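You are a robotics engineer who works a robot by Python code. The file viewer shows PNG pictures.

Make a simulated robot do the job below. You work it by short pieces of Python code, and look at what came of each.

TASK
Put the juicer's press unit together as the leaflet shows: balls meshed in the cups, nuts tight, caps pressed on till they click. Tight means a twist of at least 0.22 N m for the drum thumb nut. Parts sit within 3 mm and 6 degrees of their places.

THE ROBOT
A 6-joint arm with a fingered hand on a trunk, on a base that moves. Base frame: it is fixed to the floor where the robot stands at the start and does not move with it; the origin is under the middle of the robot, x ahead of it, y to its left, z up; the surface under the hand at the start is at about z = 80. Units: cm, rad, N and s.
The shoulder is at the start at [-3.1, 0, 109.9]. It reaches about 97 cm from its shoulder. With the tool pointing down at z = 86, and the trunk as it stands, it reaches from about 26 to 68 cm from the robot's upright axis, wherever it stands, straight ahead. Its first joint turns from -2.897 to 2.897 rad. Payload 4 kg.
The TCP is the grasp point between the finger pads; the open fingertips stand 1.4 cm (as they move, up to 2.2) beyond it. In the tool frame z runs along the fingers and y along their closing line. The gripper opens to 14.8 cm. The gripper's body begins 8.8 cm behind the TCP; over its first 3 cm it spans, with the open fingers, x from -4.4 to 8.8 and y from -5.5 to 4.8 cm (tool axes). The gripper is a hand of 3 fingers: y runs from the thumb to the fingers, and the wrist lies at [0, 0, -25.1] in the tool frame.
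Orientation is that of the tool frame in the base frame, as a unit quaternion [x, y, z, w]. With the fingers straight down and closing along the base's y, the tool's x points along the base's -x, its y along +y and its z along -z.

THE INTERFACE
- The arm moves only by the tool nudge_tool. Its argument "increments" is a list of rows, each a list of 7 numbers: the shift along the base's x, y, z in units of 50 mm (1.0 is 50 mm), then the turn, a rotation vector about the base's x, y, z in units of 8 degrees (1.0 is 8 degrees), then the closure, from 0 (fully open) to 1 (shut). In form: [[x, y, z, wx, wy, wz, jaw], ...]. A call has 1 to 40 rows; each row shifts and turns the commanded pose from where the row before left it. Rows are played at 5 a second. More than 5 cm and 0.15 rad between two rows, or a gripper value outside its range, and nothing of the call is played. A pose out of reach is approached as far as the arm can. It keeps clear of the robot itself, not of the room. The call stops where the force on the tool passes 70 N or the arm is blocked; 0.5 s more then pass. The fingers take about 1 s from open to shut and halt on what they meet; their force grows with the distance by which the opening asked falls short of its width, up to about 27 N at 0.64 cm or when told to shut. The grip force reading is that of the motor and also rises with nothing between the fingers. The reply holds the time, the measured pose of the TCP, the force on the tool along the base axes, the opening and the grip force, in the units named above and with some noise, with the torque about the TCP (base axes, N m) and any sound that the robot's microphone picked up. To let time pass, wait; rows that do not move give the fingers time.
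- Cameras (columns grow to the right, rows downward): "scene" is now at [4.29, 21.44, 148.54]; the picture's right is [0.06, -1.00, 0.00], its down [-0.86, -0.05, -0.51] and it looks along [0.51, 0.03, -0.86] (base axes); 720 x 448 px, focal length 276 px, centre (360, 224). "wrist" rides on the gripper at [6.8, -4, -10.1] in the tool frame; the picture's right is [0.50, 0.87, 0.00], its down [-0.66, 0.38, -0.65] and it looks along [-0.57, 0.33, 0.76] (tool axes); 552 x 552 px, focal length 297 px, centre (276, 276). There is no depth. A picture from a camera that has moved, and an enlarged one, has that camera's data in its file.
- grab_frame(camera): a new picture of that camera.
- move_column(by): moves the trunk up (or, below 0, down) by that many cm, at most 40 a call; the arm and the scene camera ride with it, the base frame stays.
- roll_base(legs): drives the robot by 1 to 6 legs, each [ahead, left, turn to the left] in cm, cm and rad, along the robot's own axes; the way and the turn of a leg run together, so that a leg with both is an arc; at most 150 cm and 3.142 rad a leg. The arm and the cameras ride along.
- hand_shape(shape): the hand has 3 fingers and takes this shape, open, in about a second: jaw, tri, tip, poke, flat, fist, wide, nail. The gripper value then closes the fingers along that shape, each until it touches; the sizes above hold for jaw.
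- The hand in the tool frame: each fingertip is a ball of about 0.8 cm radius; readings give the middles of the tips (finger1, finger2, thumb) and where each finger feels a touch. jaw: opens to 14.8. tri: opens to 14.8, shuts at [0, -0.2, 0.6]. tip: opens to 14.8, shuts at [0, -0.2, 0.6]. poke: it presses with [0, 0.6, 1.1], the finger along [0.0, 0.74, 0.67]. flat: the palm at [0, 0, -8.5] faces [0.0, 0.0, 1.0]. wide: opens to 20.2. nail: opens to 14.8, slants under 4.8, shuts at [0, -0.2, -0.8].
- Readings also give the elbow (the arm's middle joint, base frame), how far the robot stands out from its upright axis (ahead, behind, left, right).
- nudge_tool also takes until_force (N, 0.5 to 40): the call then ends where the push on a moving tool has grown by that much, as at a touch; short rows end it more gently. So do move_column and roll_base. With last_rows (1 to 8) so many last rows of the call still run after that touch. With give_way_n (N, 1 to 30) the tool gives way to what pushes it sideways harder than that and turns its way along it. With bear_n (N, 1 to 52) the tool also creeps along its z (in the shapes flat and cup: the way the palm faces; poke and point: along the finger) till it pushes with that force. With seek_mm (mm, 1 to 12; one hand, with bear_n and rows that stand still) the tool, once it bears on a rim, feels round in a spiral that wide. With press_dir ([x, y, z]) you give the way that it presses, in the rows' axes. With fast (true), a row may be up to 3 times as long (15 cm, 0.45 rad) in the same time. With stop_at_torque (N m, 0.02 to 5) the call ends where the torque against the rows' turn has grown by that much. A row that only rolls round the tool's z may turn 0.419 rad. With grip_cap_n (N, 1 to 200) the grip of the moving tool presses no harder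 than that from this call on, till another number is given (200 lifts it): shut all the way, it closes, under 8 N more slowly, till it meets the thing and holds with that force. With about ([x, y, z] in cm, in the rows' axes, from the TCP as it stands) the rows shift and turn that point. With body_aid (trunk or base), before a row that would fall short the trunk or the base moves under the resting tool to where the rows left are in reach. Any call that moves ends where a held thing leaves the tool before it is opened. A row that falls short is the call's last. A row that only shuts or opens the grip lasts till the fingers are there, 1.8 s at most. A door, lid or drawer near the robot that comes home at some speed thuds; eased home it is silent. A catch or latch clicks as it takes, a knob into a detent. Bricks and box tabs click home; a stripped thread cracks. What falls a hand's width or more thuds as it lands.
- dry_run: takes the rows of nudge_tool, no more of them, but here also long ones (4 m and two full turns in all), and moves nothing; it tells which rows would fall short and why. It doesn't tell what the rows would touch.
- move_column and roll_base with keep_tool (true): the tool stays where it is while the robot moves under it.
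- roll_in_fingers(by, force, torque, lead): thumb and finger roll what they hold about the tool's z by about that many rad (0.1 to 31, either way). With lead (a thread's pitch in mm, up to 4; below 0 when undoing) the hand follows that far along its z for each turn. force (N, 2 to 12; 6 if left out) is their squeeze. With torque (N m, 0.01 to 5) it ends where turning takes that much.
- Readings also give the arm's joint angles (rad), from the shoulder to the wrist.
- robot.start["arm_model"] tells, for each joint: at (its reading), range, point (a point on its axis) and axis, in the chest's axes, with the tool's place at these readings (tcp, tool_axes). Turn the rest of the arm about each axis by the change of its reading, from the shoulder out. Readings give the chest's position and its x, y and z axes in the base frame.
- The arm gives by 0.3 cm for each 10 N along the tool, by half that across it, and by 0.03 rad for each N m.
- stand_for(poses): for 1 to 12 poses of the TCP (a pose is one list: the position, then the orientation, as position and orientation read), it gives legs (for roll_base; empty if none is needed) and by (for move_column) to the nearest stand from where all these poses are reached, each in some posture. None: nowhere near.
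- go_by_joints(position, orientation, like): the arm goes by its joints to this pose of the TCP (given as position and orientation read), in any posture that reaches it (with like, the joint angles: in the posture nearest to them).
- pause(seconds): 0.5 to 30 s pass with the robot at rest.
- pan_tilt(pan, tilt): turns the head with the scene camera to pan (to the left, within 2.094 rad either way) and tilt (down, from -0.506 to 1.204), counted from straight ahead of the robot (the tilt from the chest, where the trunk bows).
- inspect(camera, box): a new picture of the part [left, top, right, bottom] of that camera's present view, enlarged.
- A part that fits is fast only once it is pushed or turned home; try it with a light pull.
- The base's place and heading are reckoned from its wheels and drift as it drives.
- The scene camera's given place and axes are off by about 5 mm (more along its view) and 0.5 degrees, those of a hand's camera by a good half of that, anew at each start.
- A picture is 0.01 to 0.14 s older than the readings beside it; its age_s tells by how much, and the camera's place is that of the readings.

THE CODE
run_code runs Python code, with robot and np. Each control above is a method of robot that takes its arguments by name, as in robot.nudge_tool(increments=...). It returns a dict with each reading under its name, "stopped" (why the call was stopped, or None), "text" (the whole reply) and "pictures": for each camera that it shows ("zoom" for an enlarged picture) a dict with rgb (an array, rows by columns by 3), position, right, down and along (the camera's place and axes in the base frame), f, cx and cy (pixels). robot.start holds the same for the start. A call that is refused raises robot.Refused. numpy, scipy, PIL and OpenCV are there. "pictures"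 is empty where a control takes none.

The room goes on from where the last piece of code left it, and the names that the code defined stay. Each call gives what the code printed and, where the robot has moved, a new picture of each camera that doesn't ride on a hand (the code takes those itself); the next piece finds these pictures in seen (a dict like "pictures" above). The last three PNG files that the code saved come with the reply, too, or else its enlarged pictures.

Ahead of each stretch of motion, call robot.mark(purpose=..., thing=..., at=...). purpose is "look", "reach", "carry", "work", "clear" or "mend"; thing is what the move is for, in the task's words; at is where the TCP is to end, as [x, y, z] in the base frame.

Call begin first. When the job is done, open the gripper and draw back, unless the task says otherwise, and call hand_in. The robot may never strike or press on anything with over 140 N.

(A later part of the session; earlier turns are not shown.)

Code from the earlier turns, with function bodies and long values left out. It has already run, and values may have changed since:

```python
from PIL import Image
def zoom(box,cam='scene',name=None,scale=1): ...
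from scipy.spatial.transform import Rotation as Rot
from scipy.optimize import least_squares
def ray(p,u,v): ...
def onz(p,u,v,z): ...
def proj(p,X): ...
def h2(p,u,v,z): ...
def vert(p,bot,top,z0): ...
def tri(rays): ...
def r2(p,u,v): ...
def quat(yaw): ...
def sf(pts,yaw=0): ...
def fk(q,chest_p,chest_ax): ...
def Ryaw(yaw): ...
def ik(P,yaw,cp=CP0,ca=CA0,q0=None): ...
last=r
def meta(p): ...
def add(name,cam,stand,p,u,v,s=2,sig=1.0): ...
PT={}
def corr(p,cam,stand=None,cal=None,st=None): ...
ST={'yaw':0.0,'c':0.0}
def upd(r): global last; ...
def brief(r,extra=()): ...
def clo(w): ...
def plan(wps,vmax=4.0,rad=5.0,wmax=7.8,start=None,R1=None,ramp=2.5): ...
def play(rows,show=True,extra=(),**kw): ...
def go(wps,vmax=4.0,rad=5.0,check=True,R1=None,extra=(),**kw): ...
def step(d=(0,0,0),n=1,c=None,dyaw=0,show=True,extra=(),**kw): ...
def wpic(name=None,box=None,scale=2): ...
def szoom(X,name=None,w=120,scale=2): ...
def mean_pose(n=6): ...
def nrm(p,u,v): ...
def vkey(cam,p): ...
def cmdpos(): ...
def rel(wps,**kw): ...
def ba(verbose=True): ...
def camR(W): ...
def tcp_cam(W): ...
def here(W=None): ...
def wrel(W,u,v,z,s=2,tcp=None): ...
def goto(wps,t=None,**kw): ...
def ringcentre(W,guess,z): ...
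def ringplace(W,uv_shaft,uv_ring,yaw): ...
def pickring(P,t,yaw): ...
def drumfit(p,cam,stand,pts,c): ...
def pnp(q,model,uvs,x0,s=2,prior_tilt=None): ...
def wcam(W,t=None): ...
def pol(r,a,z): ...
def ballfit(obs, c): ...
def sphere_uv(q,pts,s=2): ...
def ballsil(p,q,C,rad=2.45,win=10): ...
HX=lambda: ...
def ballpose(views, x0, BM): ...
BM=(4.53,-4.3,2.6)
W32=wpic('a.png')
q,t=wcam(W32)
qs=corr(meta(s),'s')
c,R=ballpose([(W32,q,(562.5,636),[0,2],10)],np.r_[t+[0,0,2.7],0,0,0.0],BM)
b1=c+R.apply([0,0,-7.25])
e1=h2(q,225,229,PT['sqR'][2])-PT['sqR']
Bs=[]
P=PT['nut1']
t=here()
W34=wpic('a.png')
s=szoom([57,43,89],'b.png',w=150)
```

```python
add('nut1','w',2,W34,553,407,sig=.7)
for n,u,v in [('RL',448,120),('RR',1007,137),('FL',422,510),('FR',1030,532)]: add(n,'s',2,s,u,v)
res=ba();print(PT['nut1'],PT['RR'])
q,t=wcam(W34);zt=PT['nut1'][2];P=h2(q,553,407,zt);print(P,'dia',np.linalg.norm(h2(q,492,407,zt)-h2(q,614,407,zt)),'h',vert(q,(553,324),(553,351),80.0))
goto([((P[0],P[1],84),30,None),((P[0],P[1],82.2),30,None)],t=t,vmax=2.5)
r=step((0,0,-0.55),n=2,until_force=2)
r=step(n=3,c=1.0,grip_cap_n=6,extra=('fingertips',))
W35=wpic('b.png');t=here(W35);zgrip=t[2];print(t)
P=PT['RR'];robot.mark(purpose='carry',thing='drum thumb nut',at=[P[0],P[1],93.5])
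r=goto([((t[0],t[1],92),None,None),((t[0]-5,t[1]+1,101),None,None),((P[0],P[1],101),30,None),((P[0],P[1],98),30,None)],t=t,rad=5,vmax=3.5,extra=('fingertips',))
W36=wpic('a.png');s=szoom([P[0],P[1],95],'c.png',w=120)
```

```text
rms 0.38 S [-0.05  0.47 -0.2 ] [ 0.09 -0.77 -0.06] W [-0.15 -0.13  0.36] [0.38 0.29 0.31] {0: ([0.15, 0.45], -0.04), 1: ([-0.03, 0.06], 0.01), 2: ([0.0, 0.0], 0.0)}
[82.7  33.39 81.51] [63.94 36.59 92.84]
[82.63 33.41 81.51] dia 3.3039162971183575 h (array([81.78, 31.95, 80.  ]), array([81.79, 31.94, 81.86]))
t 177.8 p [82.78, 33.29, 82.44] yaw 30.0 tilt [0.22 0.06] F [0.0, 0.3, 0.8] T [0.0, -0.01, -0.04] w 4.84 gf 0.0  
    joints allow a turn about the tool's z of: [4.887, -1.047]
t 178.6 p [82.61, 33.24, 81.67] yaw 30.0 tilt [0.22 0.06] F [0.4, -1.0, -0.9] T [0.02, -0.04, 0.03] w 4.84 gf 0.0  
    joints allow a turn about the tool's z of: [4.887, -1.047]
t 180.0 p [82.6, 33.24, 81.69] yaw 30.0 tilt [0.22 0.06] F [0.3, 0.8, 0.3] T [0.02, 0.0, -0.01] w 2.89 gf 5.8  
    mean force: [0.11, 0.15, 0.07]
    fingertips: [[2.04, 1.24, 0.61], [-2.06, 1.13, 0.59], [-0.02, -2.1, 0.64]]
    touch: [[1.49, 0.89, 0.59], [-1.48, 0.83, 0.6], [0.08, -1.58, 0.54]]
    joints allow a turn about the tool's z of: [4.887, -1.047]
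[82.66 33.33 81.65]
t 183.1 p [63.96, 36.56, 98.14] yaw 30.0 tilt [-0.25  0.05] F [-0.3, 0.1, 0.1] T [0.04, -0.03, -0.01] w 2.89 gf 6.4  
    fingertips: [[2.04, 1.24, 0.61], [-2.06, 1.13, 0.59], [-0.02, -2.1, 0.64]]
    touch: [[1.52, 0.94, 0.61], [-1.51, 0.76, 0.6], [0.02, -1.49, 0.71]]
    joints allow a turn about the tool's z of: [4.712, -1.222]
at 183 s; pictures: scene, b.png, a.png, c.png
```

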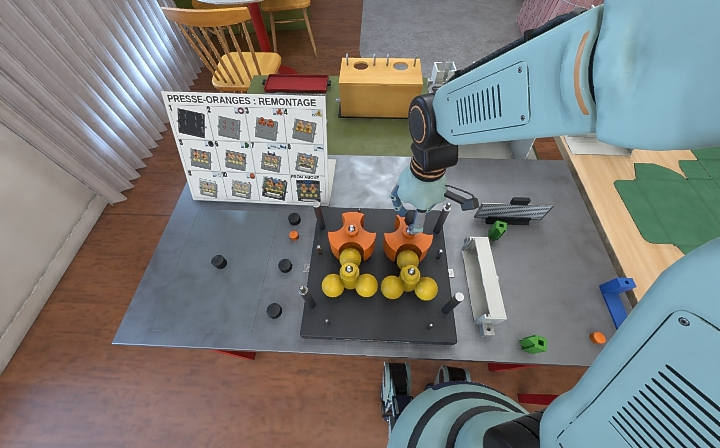

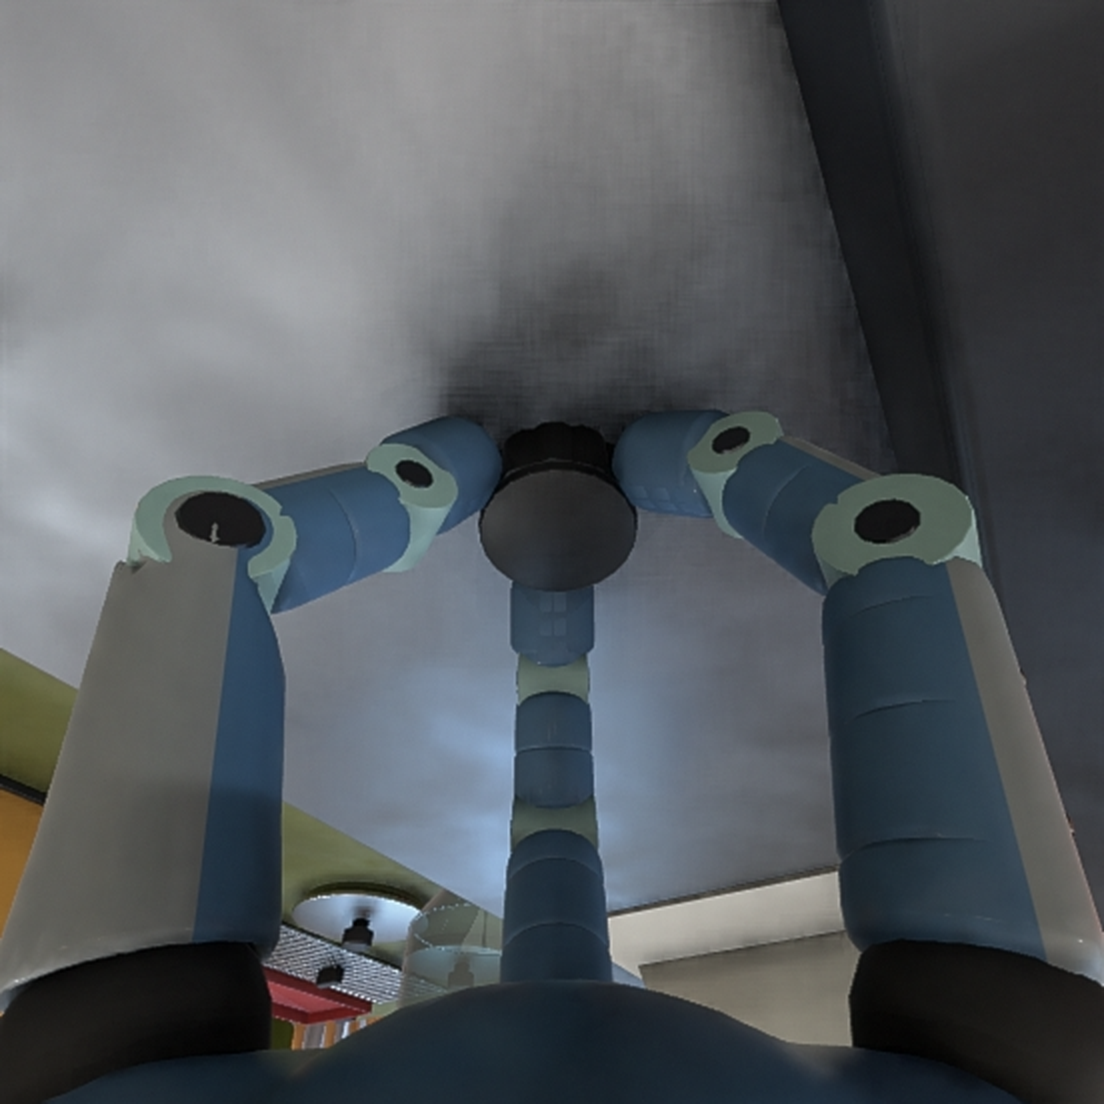

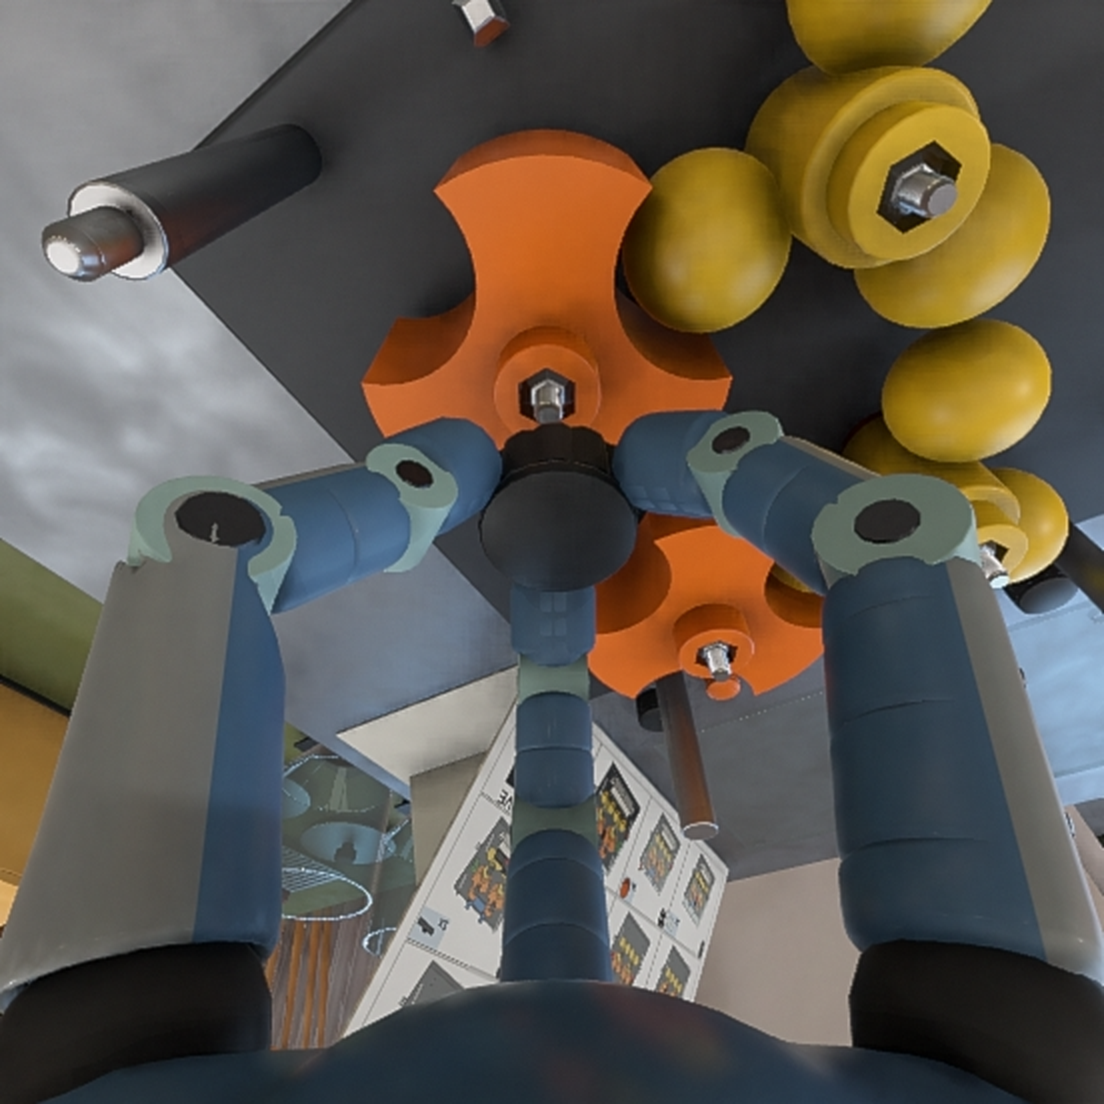

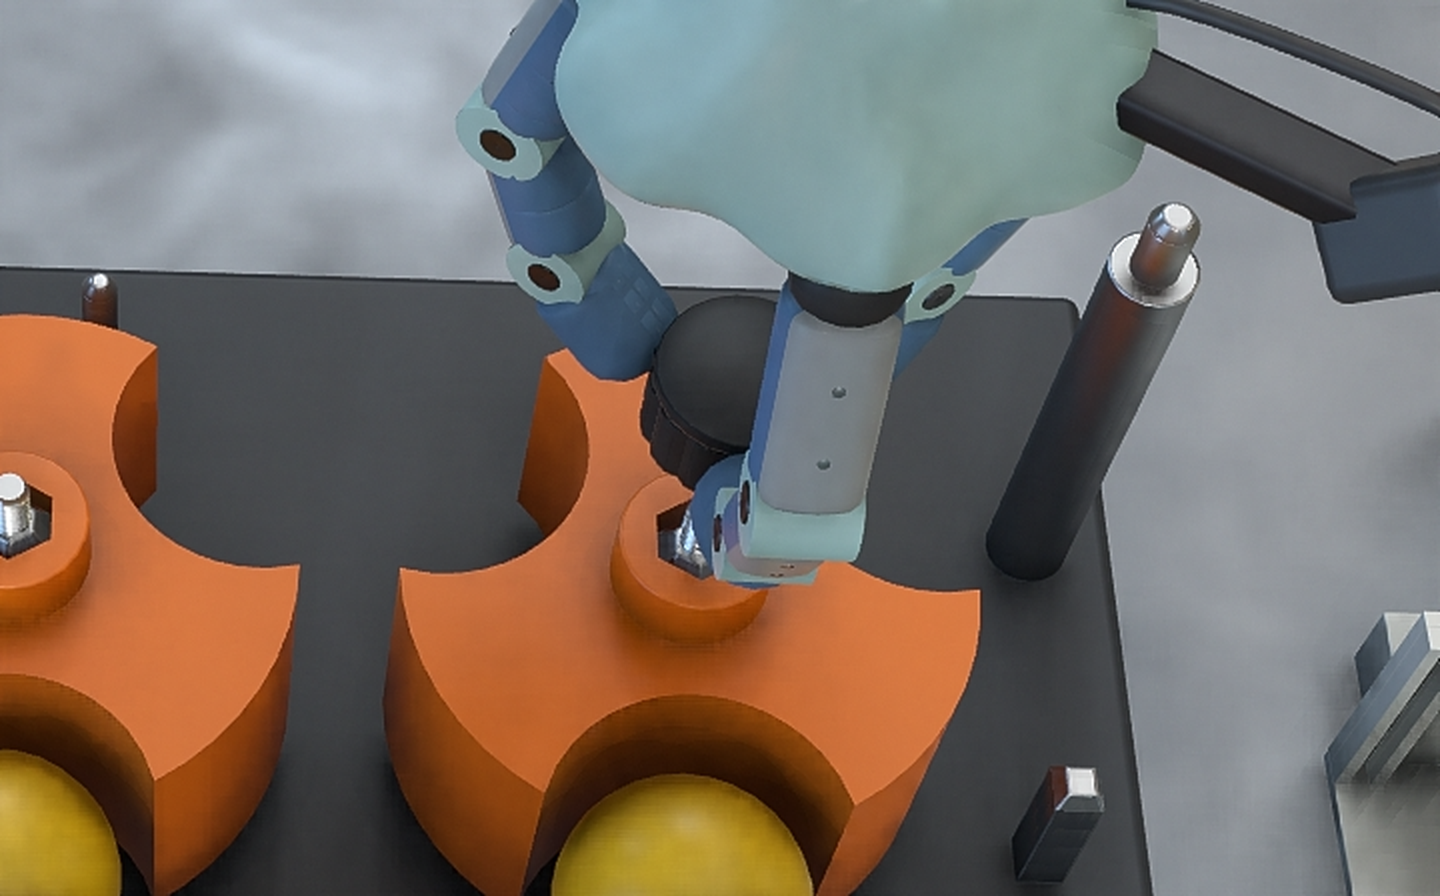

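```python
q,t=wcam(W36);print('tcp',t,tcp_cam(W36),last['position'],cmdpos())
for n,u,v in [('RR',548,417),('FR',939,197),('postRR',62,255),('RL',721,674)]: print(n,h2(q,u,v,PT[n][2])-PT[n])
print('hex',h2(q,547,394,91.75)-PT['RR'])
for dz in (-0.1,0.1,0.3): print(dz,h2(q,559,530,t[2]+dz)-t, np.linalg.norm(h2(q,481.5,530,t[2]+dz)-h2(q,637,530,t[2]+dz)))
R=Rot.from_quat(last['orientation']).as_matrix();print('tips',R@np.mean(last['fingertips'],0))
qs=corr(meta(s),'s');o,d=r2(qs,735,372);ow,dw=r2(q,559,530);print('tri',tri([(o,d),(ow,dw)])[0]-t, h2(qs,1177,216,PT['postRR'][2])-PT['postRR'])
```

```text
tcp [63.89 36.55 98.09] [63.78 36.5  98.14] [63.96, 36.56, 98.14] [63.94 36.58 97.99]
RR [0.13 0.08 0.  ]
FR [ 0.15 -0.01  0.  ]
postRR [0.1  0.02 0.  ]
RL [ 0.1 -0.1  0. ]
hex [ 0.07 -0.07 -1.09]
-0.1 [-0.03  0.16 -0.1 ] 3.278531466642048
0.1 [-0.11  0.03  0.1 ] 3.2119039563153216
0.3 [-0.18 -0.11  0.3 ] 3.145276445988595
tips [-0.04  0.09 -0.61]
tri [ 0.02  0.26 -0.24] [ 0. -0.  0.]
at 183 s; pictures: scene
```

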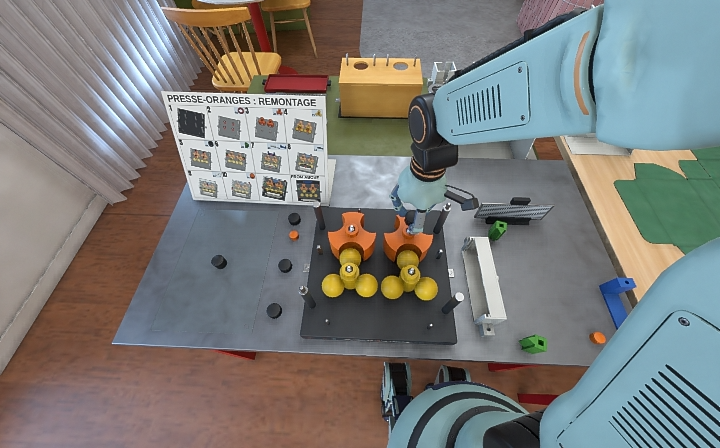

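```python
r=rel([((0.2,-0.06,-1.5),30,None),((0.2,-0.06,-2.9),30,None)],vmax=2)
r=step((0,0,-2.0),n=8,until_force=2.5,extra=('fingertips',))
print(cmdpos())
W37=wpic('a.png',box=[176,150,376,350])
```

```text
t 184.4 p [64.03, 36.61, 95.07] yaw 30.1 tilt [ 0.06 -0.22] F [-0.2, -1.1, -0.4] T [-0.01, 0.01, 0.01] w 2.99 gf 4.6  
    touch: [[1.36, 0.93, 0.54], [-1.5, 0.83, 0.69], [-0.03, -1.65, 0.54]]
    joints allow a turn about the tool's z of: [4.712, -1.222]
t 185.7 p [64.16, 36.57, 94.61] yaw 30.1 tilt [ 0.06 -0.22] F [0.2, 0.1, 0.7] T [0.0, 0.03, 0.0] w 3.08 gf 5.6 STOP: stopped in row 4: the force on the tool changed by as much as was asked; the commanded pose now lies on the row's line, as far along as the tool got
    fingertips: [[1.98, 1.09, 0.6], [-1.89, 1.1, 0.47], [0.01, -2.17, 0.56]]
    touch: [[1.56, 0.89, 0.62], [-1.45, 0.91, 0.52], [0.09, -1.59, 0.52]]
    joints allow a turn about the tool's z of: [4.712, -1.222]
    stopped in row 4: the force on the tool changed by as much as was asked; the commanded pose now lies on the row's line, as far along as the tool got
[64.14 36.53 94.62]
at 186 s; pictures: scene, a.png
```

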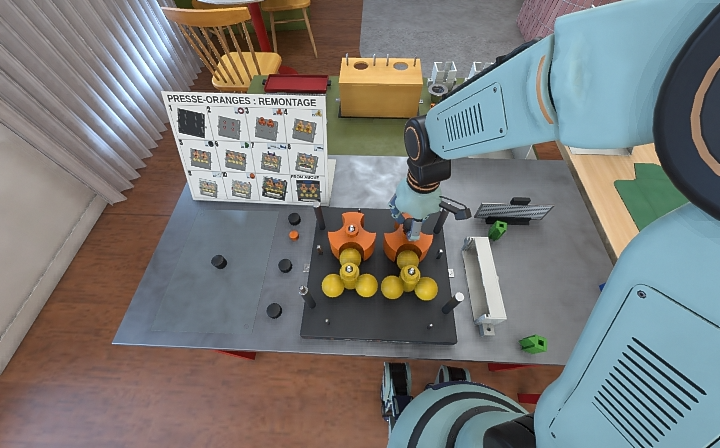

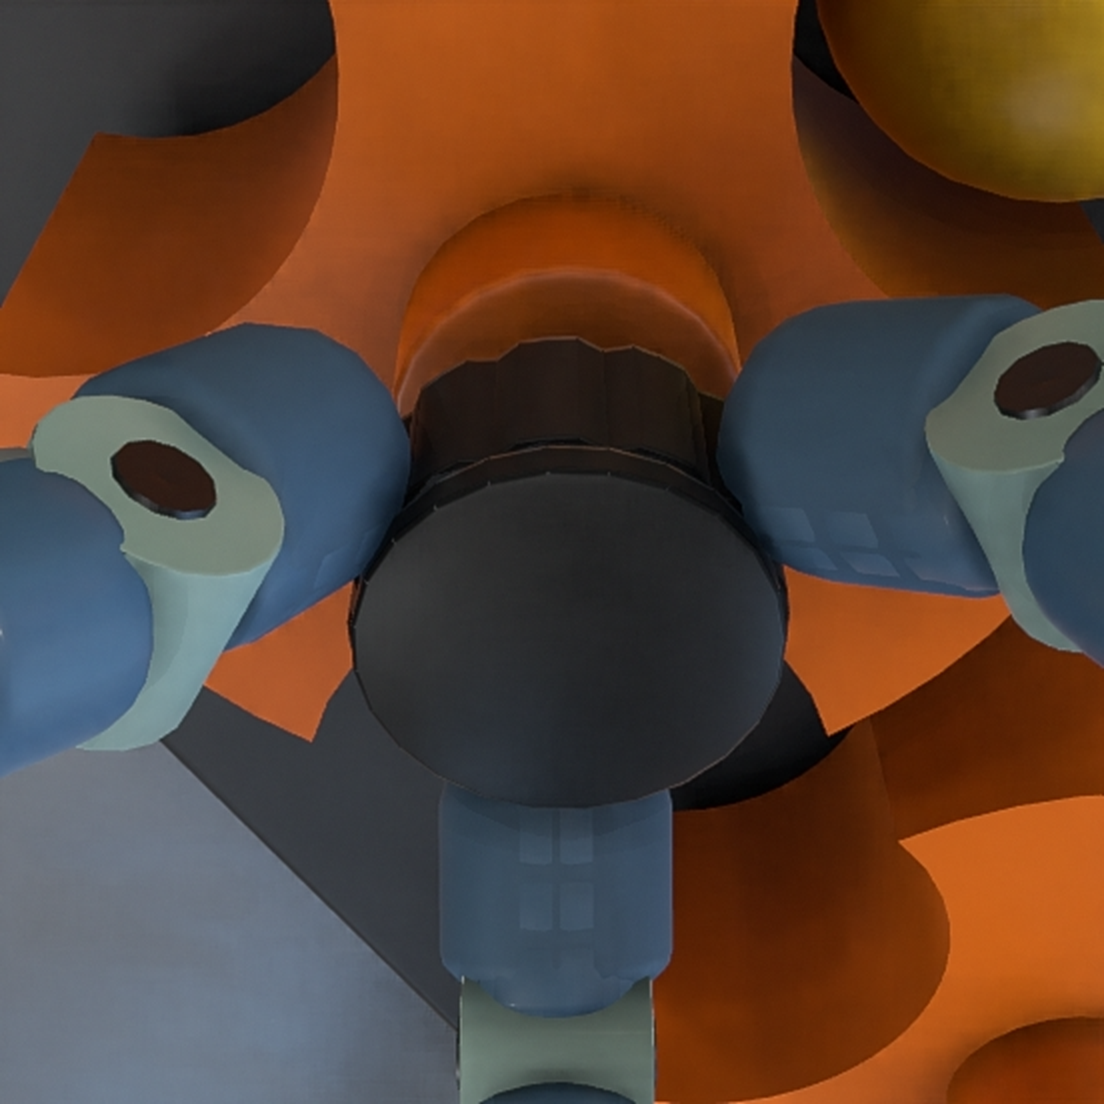

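```python
Wf=wpic();q,t=wcam(Wf);qz=dict(q);qz.update(f=W37['f'],cx=W37['cx'],cy=W37['cy'])
def circfit(q,pts,z,r=None):
    X=np.array([h2(q,u,v,z)[:2] for u,v in pts])
    o=least_squares(lambda x:np.linalg.norm(X-x[:2],axis=1)-(x[2] if r is None else r),np.r_[X.mean(0)+0.01,1.5]);return o.x,np.abs(o.fun).max()
print('t',t)
top=[(355,640),(783,635),(570,474),(570,806),(420,530),(718,525),(430,768),(712,762)]
for z in (t[2]-0.1,t[2]+0.1,t[2]+0.3): print('nut top',z,circfit(qz,top,z))
hub=[(397,400),(440,325),(500,283),(570,268),(640,282),(700,325),(738,392)]
for z in (91.6,91.75,91.9): print('hub',z,circfit(qz,hub,z),circfit(qz,hub,z,1.5))
for z in (90.1,90.3):
    a,b=h2(qz,313,742,z),h2(qz,829,737,z);m=(a+b)/2;n=np.cross(a-b,[0,0,1]);n/=np.linalg.norm(n);print('drum axis by corners',z,m+n*np.sign(n@(t-m))*5.77*np.cos(np.radians(31.1)),np.linalg.norm(a-b))
s=szoom([64,36.6,93],'c.png',w=80)
Image.fromarray(Wf['rgb']).resize((1104,1104),Image.LANCZOS).save('a.png')
```

```text
t [64.16 36.54 94.59]
nut top 94.49143619024015 (array([64.25, 36.87,  1.63]), np.float64(0.028364222396962013))
nut top 94.69143619024014 (array([64.17, 36.73,  1.59]), np.float64(0.02778899988926553))
nut top 94.89143619024014 (array([64.09, 36.59,  1.56]), np.float64(0.02721377738553632))
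hub 91.6 (array([64.09, 36.65,  1.53]), np.float64(0.023267760565394147)) (array([64.07, 36.62,  1.5 ]), np.float64(0.03782057330116584))
hub 91.75 (array([64.04, 36.57,  1.52]), np.float64(0.022994095957652005)) (array([64.03, 36.56,  1.5 ]), np.float64(0.02388094557684539))
hub 91.9 (array([64.  , 36.49,  1.5 ]), np.float64(0.0227204313477678)) (array([64. , 36.5,  1.5]), np.float64(0.022962874448235082))
drum axis by corners 90.1 [64.12 36.78 90.1 ] 6.00891987800721
drum axis by corners 90.3 [64.03 36.62 90.3 ] 5.924604490345378
at 186 s; pictures: scene, c.png, a.png
```

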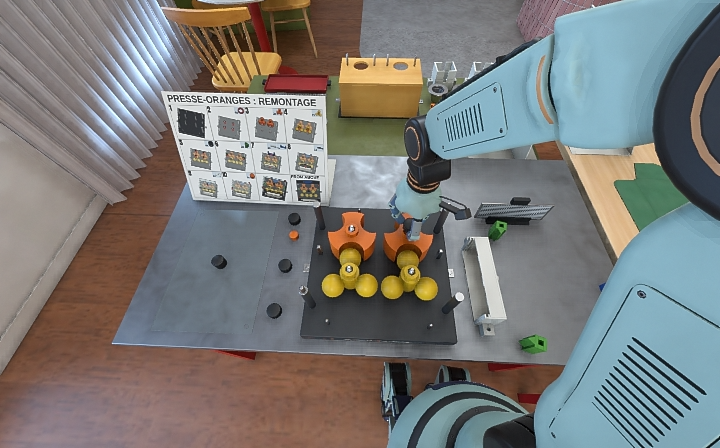

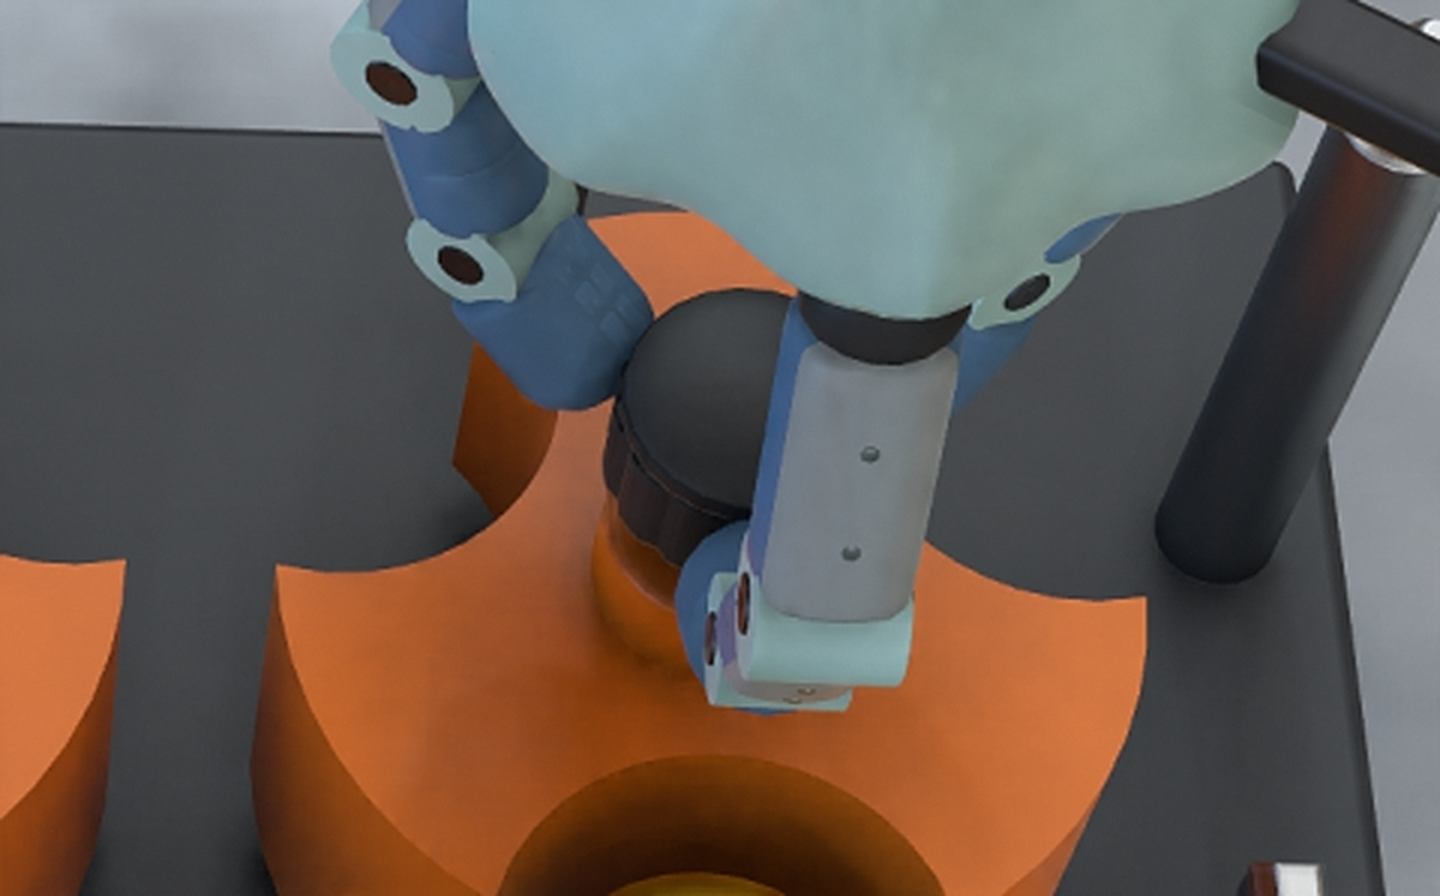

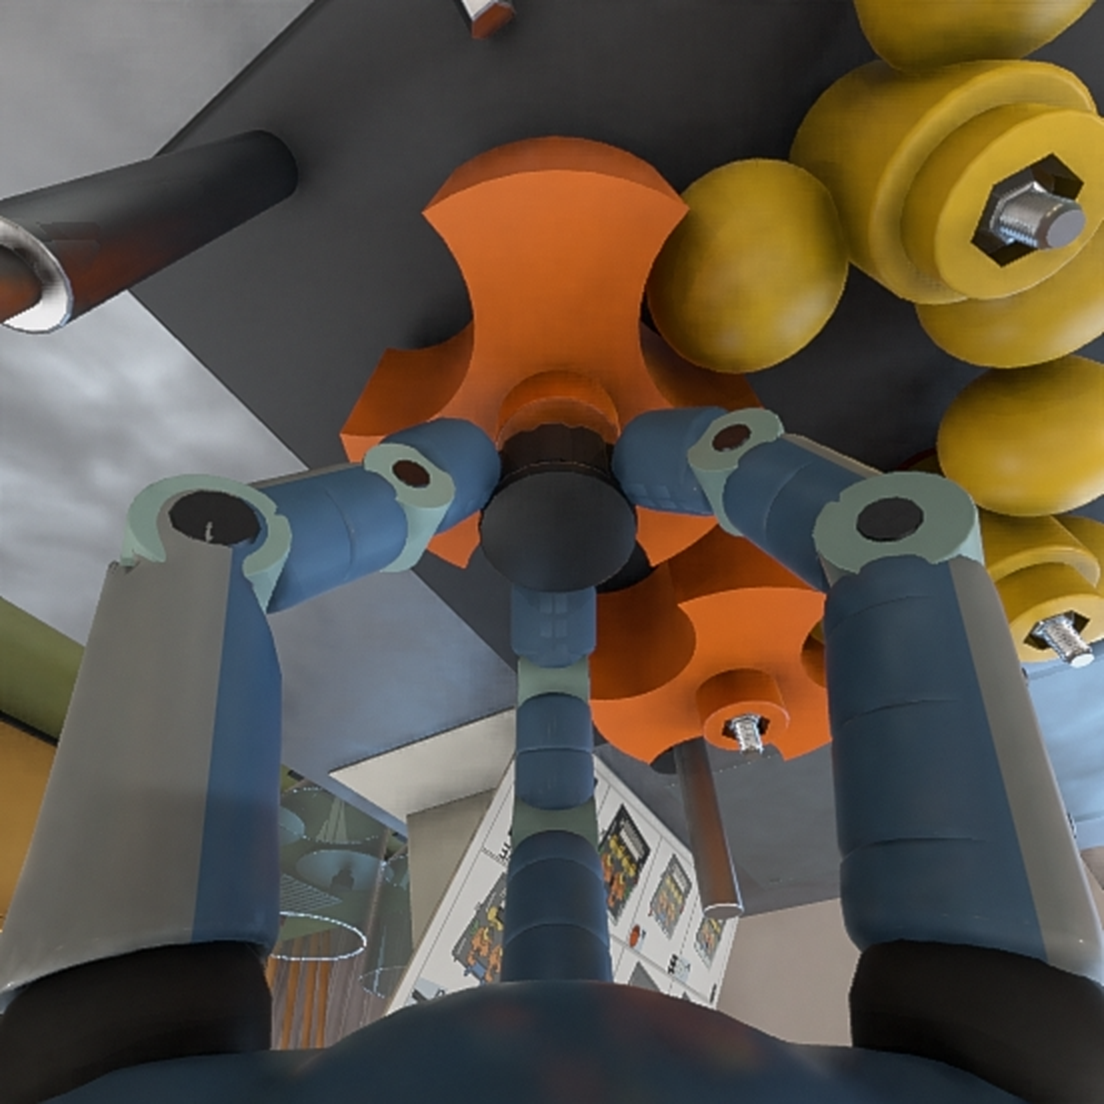

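```python
robot.mark(purpose='work',thing='drum thumb nut',at=[64.0,36.4,93.5])
r=play([[-0.13/15,-0.15/15,0,0,0,0,1]]*3+[[0,0,0,0,0,0,1]]*3,bear_n=3,grip_cap_n=8,extra=('fingertips',))
print(cmdpos())
W37=wpic('a.png',box=[176,150,376,350])
```

```text
t 187.2 p [63.98, 36.42, 94.22] yaw 30.0 tilt [-0.08 -0.14] F [0.4, -0.1, -0.1] T [0.01, 0.01, -0.02] w 2.93 gf 5.7  
    mean force: [-0.02, 0.81, -0.34]
    fingertips: [[1.95, 1.07, 0.44], [-1.99, 1.09, 0.64], [-0.05, -2.13, 0.59]]
    touch: [[1.42, 0.89, 0.49], [-1.47, 0.73, 0.66], [0.03, -1.59, 0.58]]
    joints allow a turn about the tool's z of: [4.712, -1.222]
[63.97 36.41 94.16]
at 187 s; pictures: scene, a.png
```

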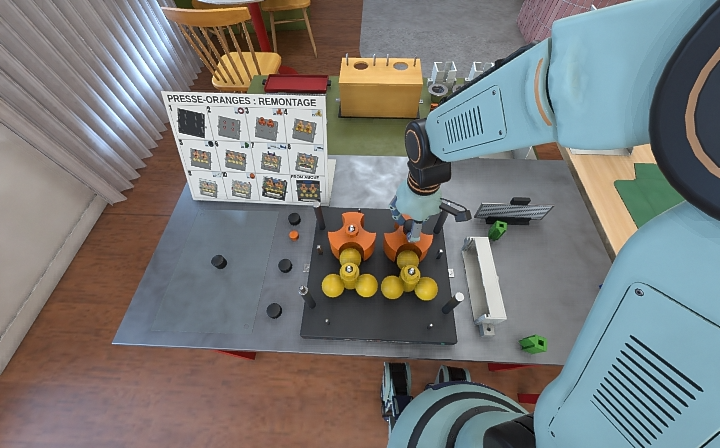

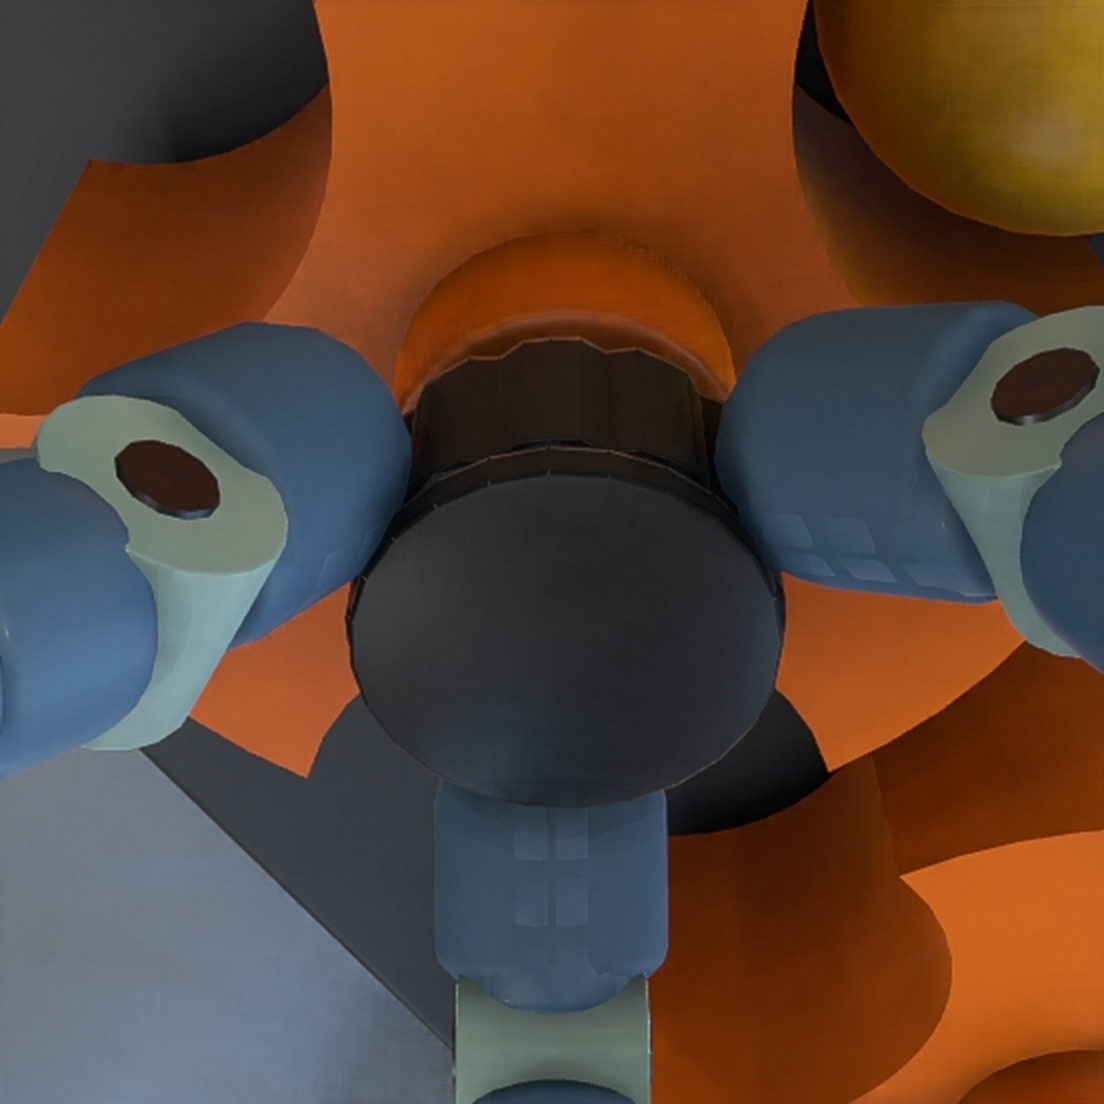

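```python
r=play([[0,0.03/5,0,0,0,0,1]]+[[0,0,0,0,0,0,1]]*4,bear_n=3,extra=('fingertips',))
print(cmdpos())
W37=wpic('a.png',box=[176,150,376,350])
```

```text
t 188.3 p [63.89, 36.47, 93.85] yaw 30.0 tilt [-0.08 -0.14] F [-0.4, 0.4, 3.3] T [0.02, 0.01, -0.04] w 2.93 gf 6.9  
    mean force: [-0.1, 0.43, 0.32]
    fingertips: [[2.03, 1.2, 0.53], [-1.99, 1.09, 0.64], [-0.05, -2.13, 0.59]]
    touch: [[1.51, 0.95, 0.52], [-1.49, 0.8, 0.61], [-0.03, -1.49, 0.53]]
    joints allow a turn about the tool's z of: [4.712, -1.222]
[64.   36.44 93.75]
at 188 s; pictures: scene, a.png
```

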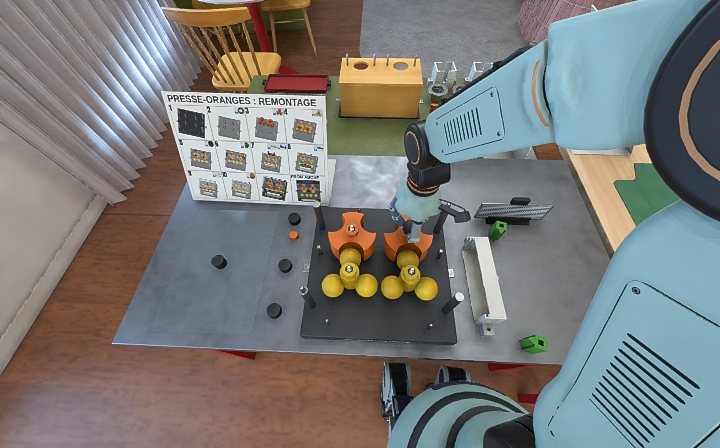

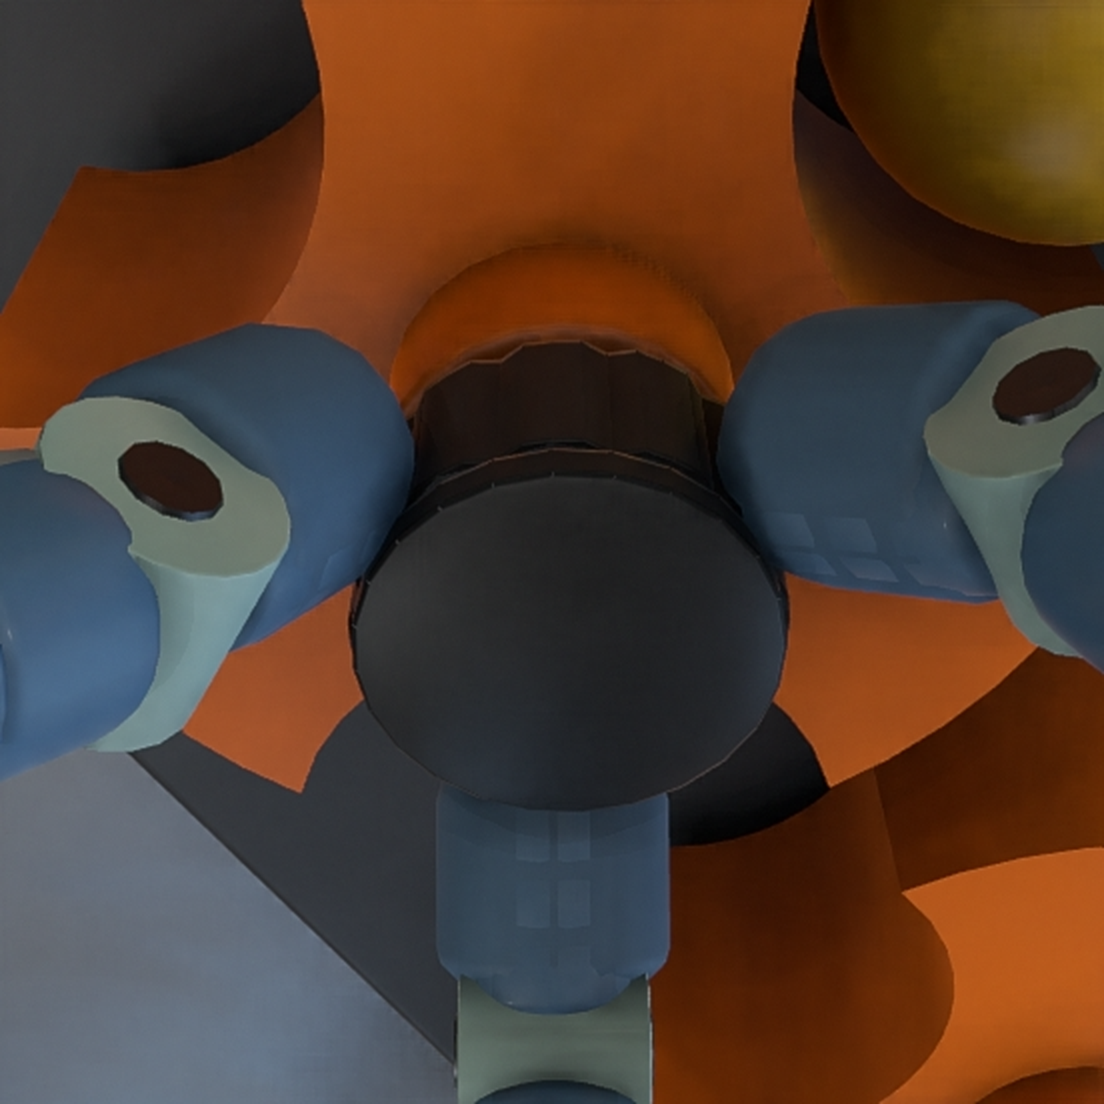

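```python
r=upd(robot.roll_in_fingers(by=20,force=8,torque=0.28,lead=1.25));print(r['text'])
W38=wpic('a.png',box=[176,150,376,350])
```

```text
time_s: 249.2
position: [63.9, 36.65, 93.24]
orientation: [0.949, -0.315, -0.003, 0.003]
contact_force: [0.3, 0.9, 0.2]
mean force: [0.21, -0.11, -0.3]
wrist_torque: [-0.01, -0.01, 0.02]
grip_width: 4.14
grip_force: 0.1
shape: tip
fingertips: [[2.41, 1.43, 0.56], [-2.37, 1.43, 0.57], [0.02, -2.79, 0.49]]
joint angles: [-0.326, 0.236, 0.0, 2.098, -0.079, 0.674, 2.585]
elbow: [41.6, 28.08, 143.26]
trunk travel left (down, up): [-25.1, 6.6]
robot x, y, heading: [27.58, 24.42, -0.004]
stands out: [47.4, 29.2, 33.3, 26.0]
chest position: [21.33, 24.2, 110.49]
chest axes: [[0.9881, -0.0091, -0.1533], [0.0093, 1.0, 0.0], [0.1533, -0.0014, 0.9882]]
head pan, tilt: [0.065, 1.035]
fingers rolled: 20.001
strokes: 7
at 249 s; pictures: scene, a.png
```

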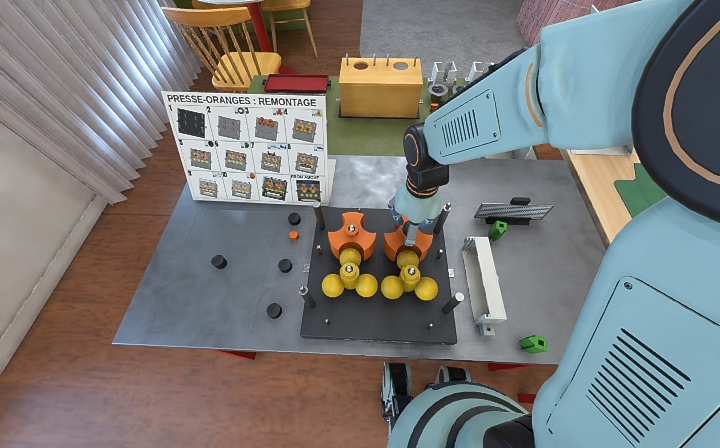

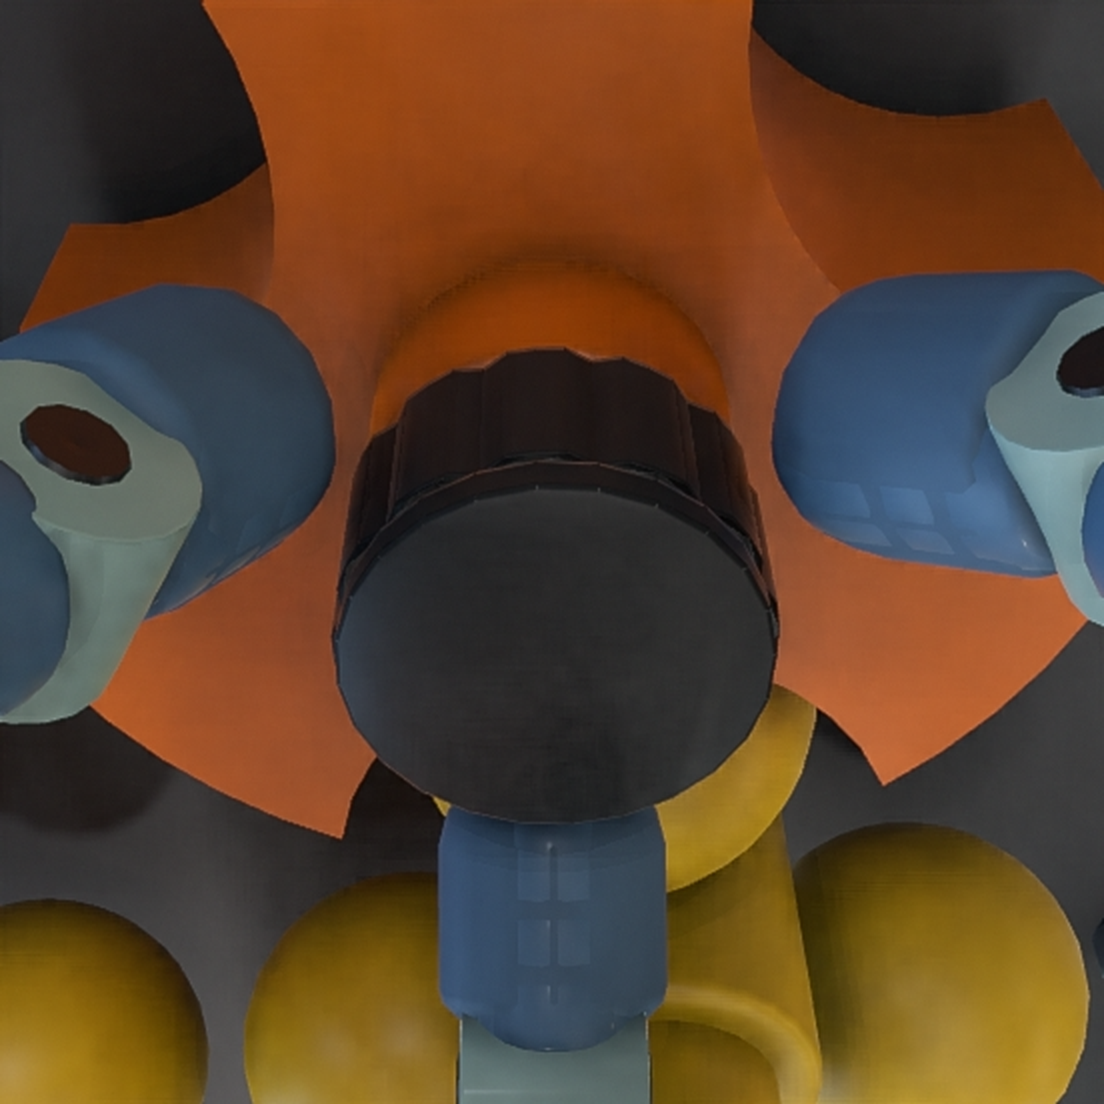

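```python
def fixyaw():
    j=last['joint angles'];est=-np.degrees(j[6]+1.58+j[0]+j[4]*np.cos(j[5]))
    ST['yaw']+=360*np.round((est-ST['yaw'])/360);ST['c']=clo(last['grip_width']);print('yaw',round(ST['yaw'],1),'est',round(est,1))
fixyaw()
r=upd(robot.roll_in_fingers(by=6,force=8,torque=0.28,lead=1.25));print(r['text']);fixyaw()
W38=wpic('a.png',box=[176,150,376,350])
```

```text
yaw -216.7 est -216.4
time_s: 284.2
position: [63.97, 36.59, 93.06]
orientation: [0.999, -0.037, -0.006, -0.002]
contact_force: [0.6, 0.2, -0.4]
mean force: [0.3, 0.24, 0.02]
wrist_torque: [0.01, -0.02, -0.03]
grip_width: 4.23
grip_force: 0.0
shape: tip
fingertips: [[2.47, 1.46, 0.59], [-2.46, 1.58, 0.67], [0.05, -2.84, 0.59]]
joint angles: [-0.321, 0.241, 0.0, 2.098, -0.065, 0.667, 2.004]
elbow: [41.62, 27.96, 143.35]
trunk travel left (down, up): [-25.1, 6.6]
robot x, y, heading: [27.58, 24.42, -0.004]
stands out: [46.3, 29.2, 33.3, 26.0]
chest position: [21.33, 24.2, 110.49]
chest axes: [[0.9881, -0.0091, -0.1533], [0.0093, 1.0, 0.0], [0.1533, -0.0014, 0.9882]]
head pan, tilt: [0.065, 1.035]
fingers rolled: 5.533
strokes: 4
stopped: the twist at the wrist rose to the torque asked for
yaw -184.2 est -184.0
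at 284 s; pictures: scene, a.png
```

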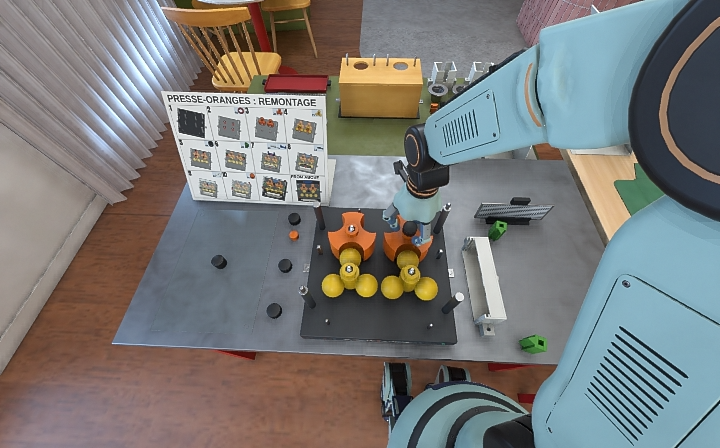

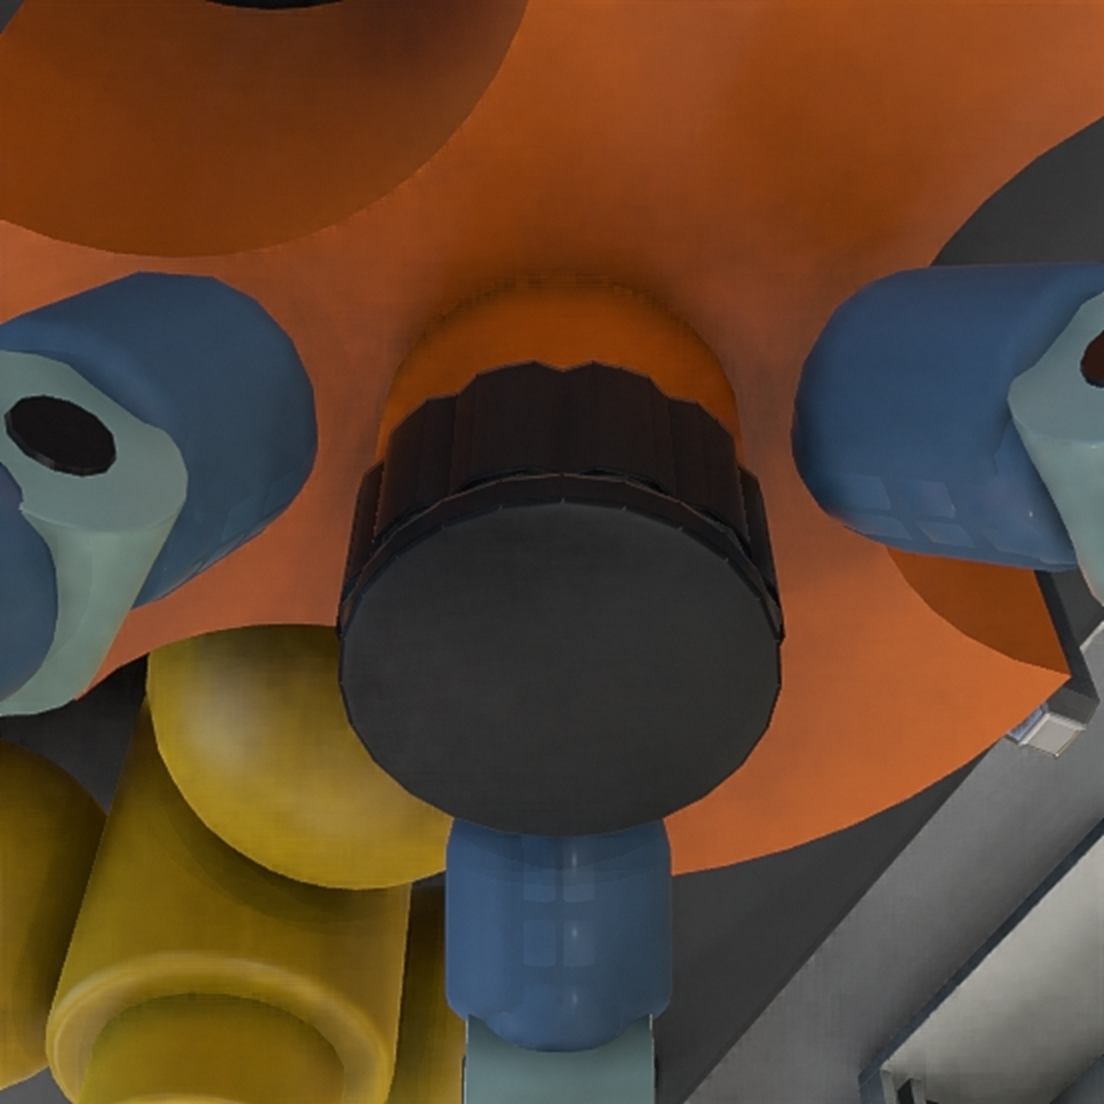

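```python
L1=szoom([66,66,81],'a.png',w=120);L2=szoom([50,68,81],'b.png',w=120)
t=here()
for p in [(46,66,81.6),(57,66,81.6),(71,66,81.6),(46,66,100)]:
    print(p,robot.dry_run(increments=[[0,0,1.6,0,0,0,ST['c']],np.r_[(np.array(p)-t-[0,0,8])/5,0,0,184/8,ST['c']].tolist()])['text'].split('\n')[0])
```

```text
(46, 66, 81.6) every row is in reach
(57, 66, 81.6) every row is in reach
(71, 66, 81.6) every row is in reach
(46, 66, 100) would fall short: row 2 (row 2: the arm would meet the robot's body; short by 8.8 cm and 0.82 rad; another posture of the arm reaches the last pose; with body_aid the robot looks for a place from which the rows are in reach)
at 284 s; pictures: scene, a.png, b.png
```

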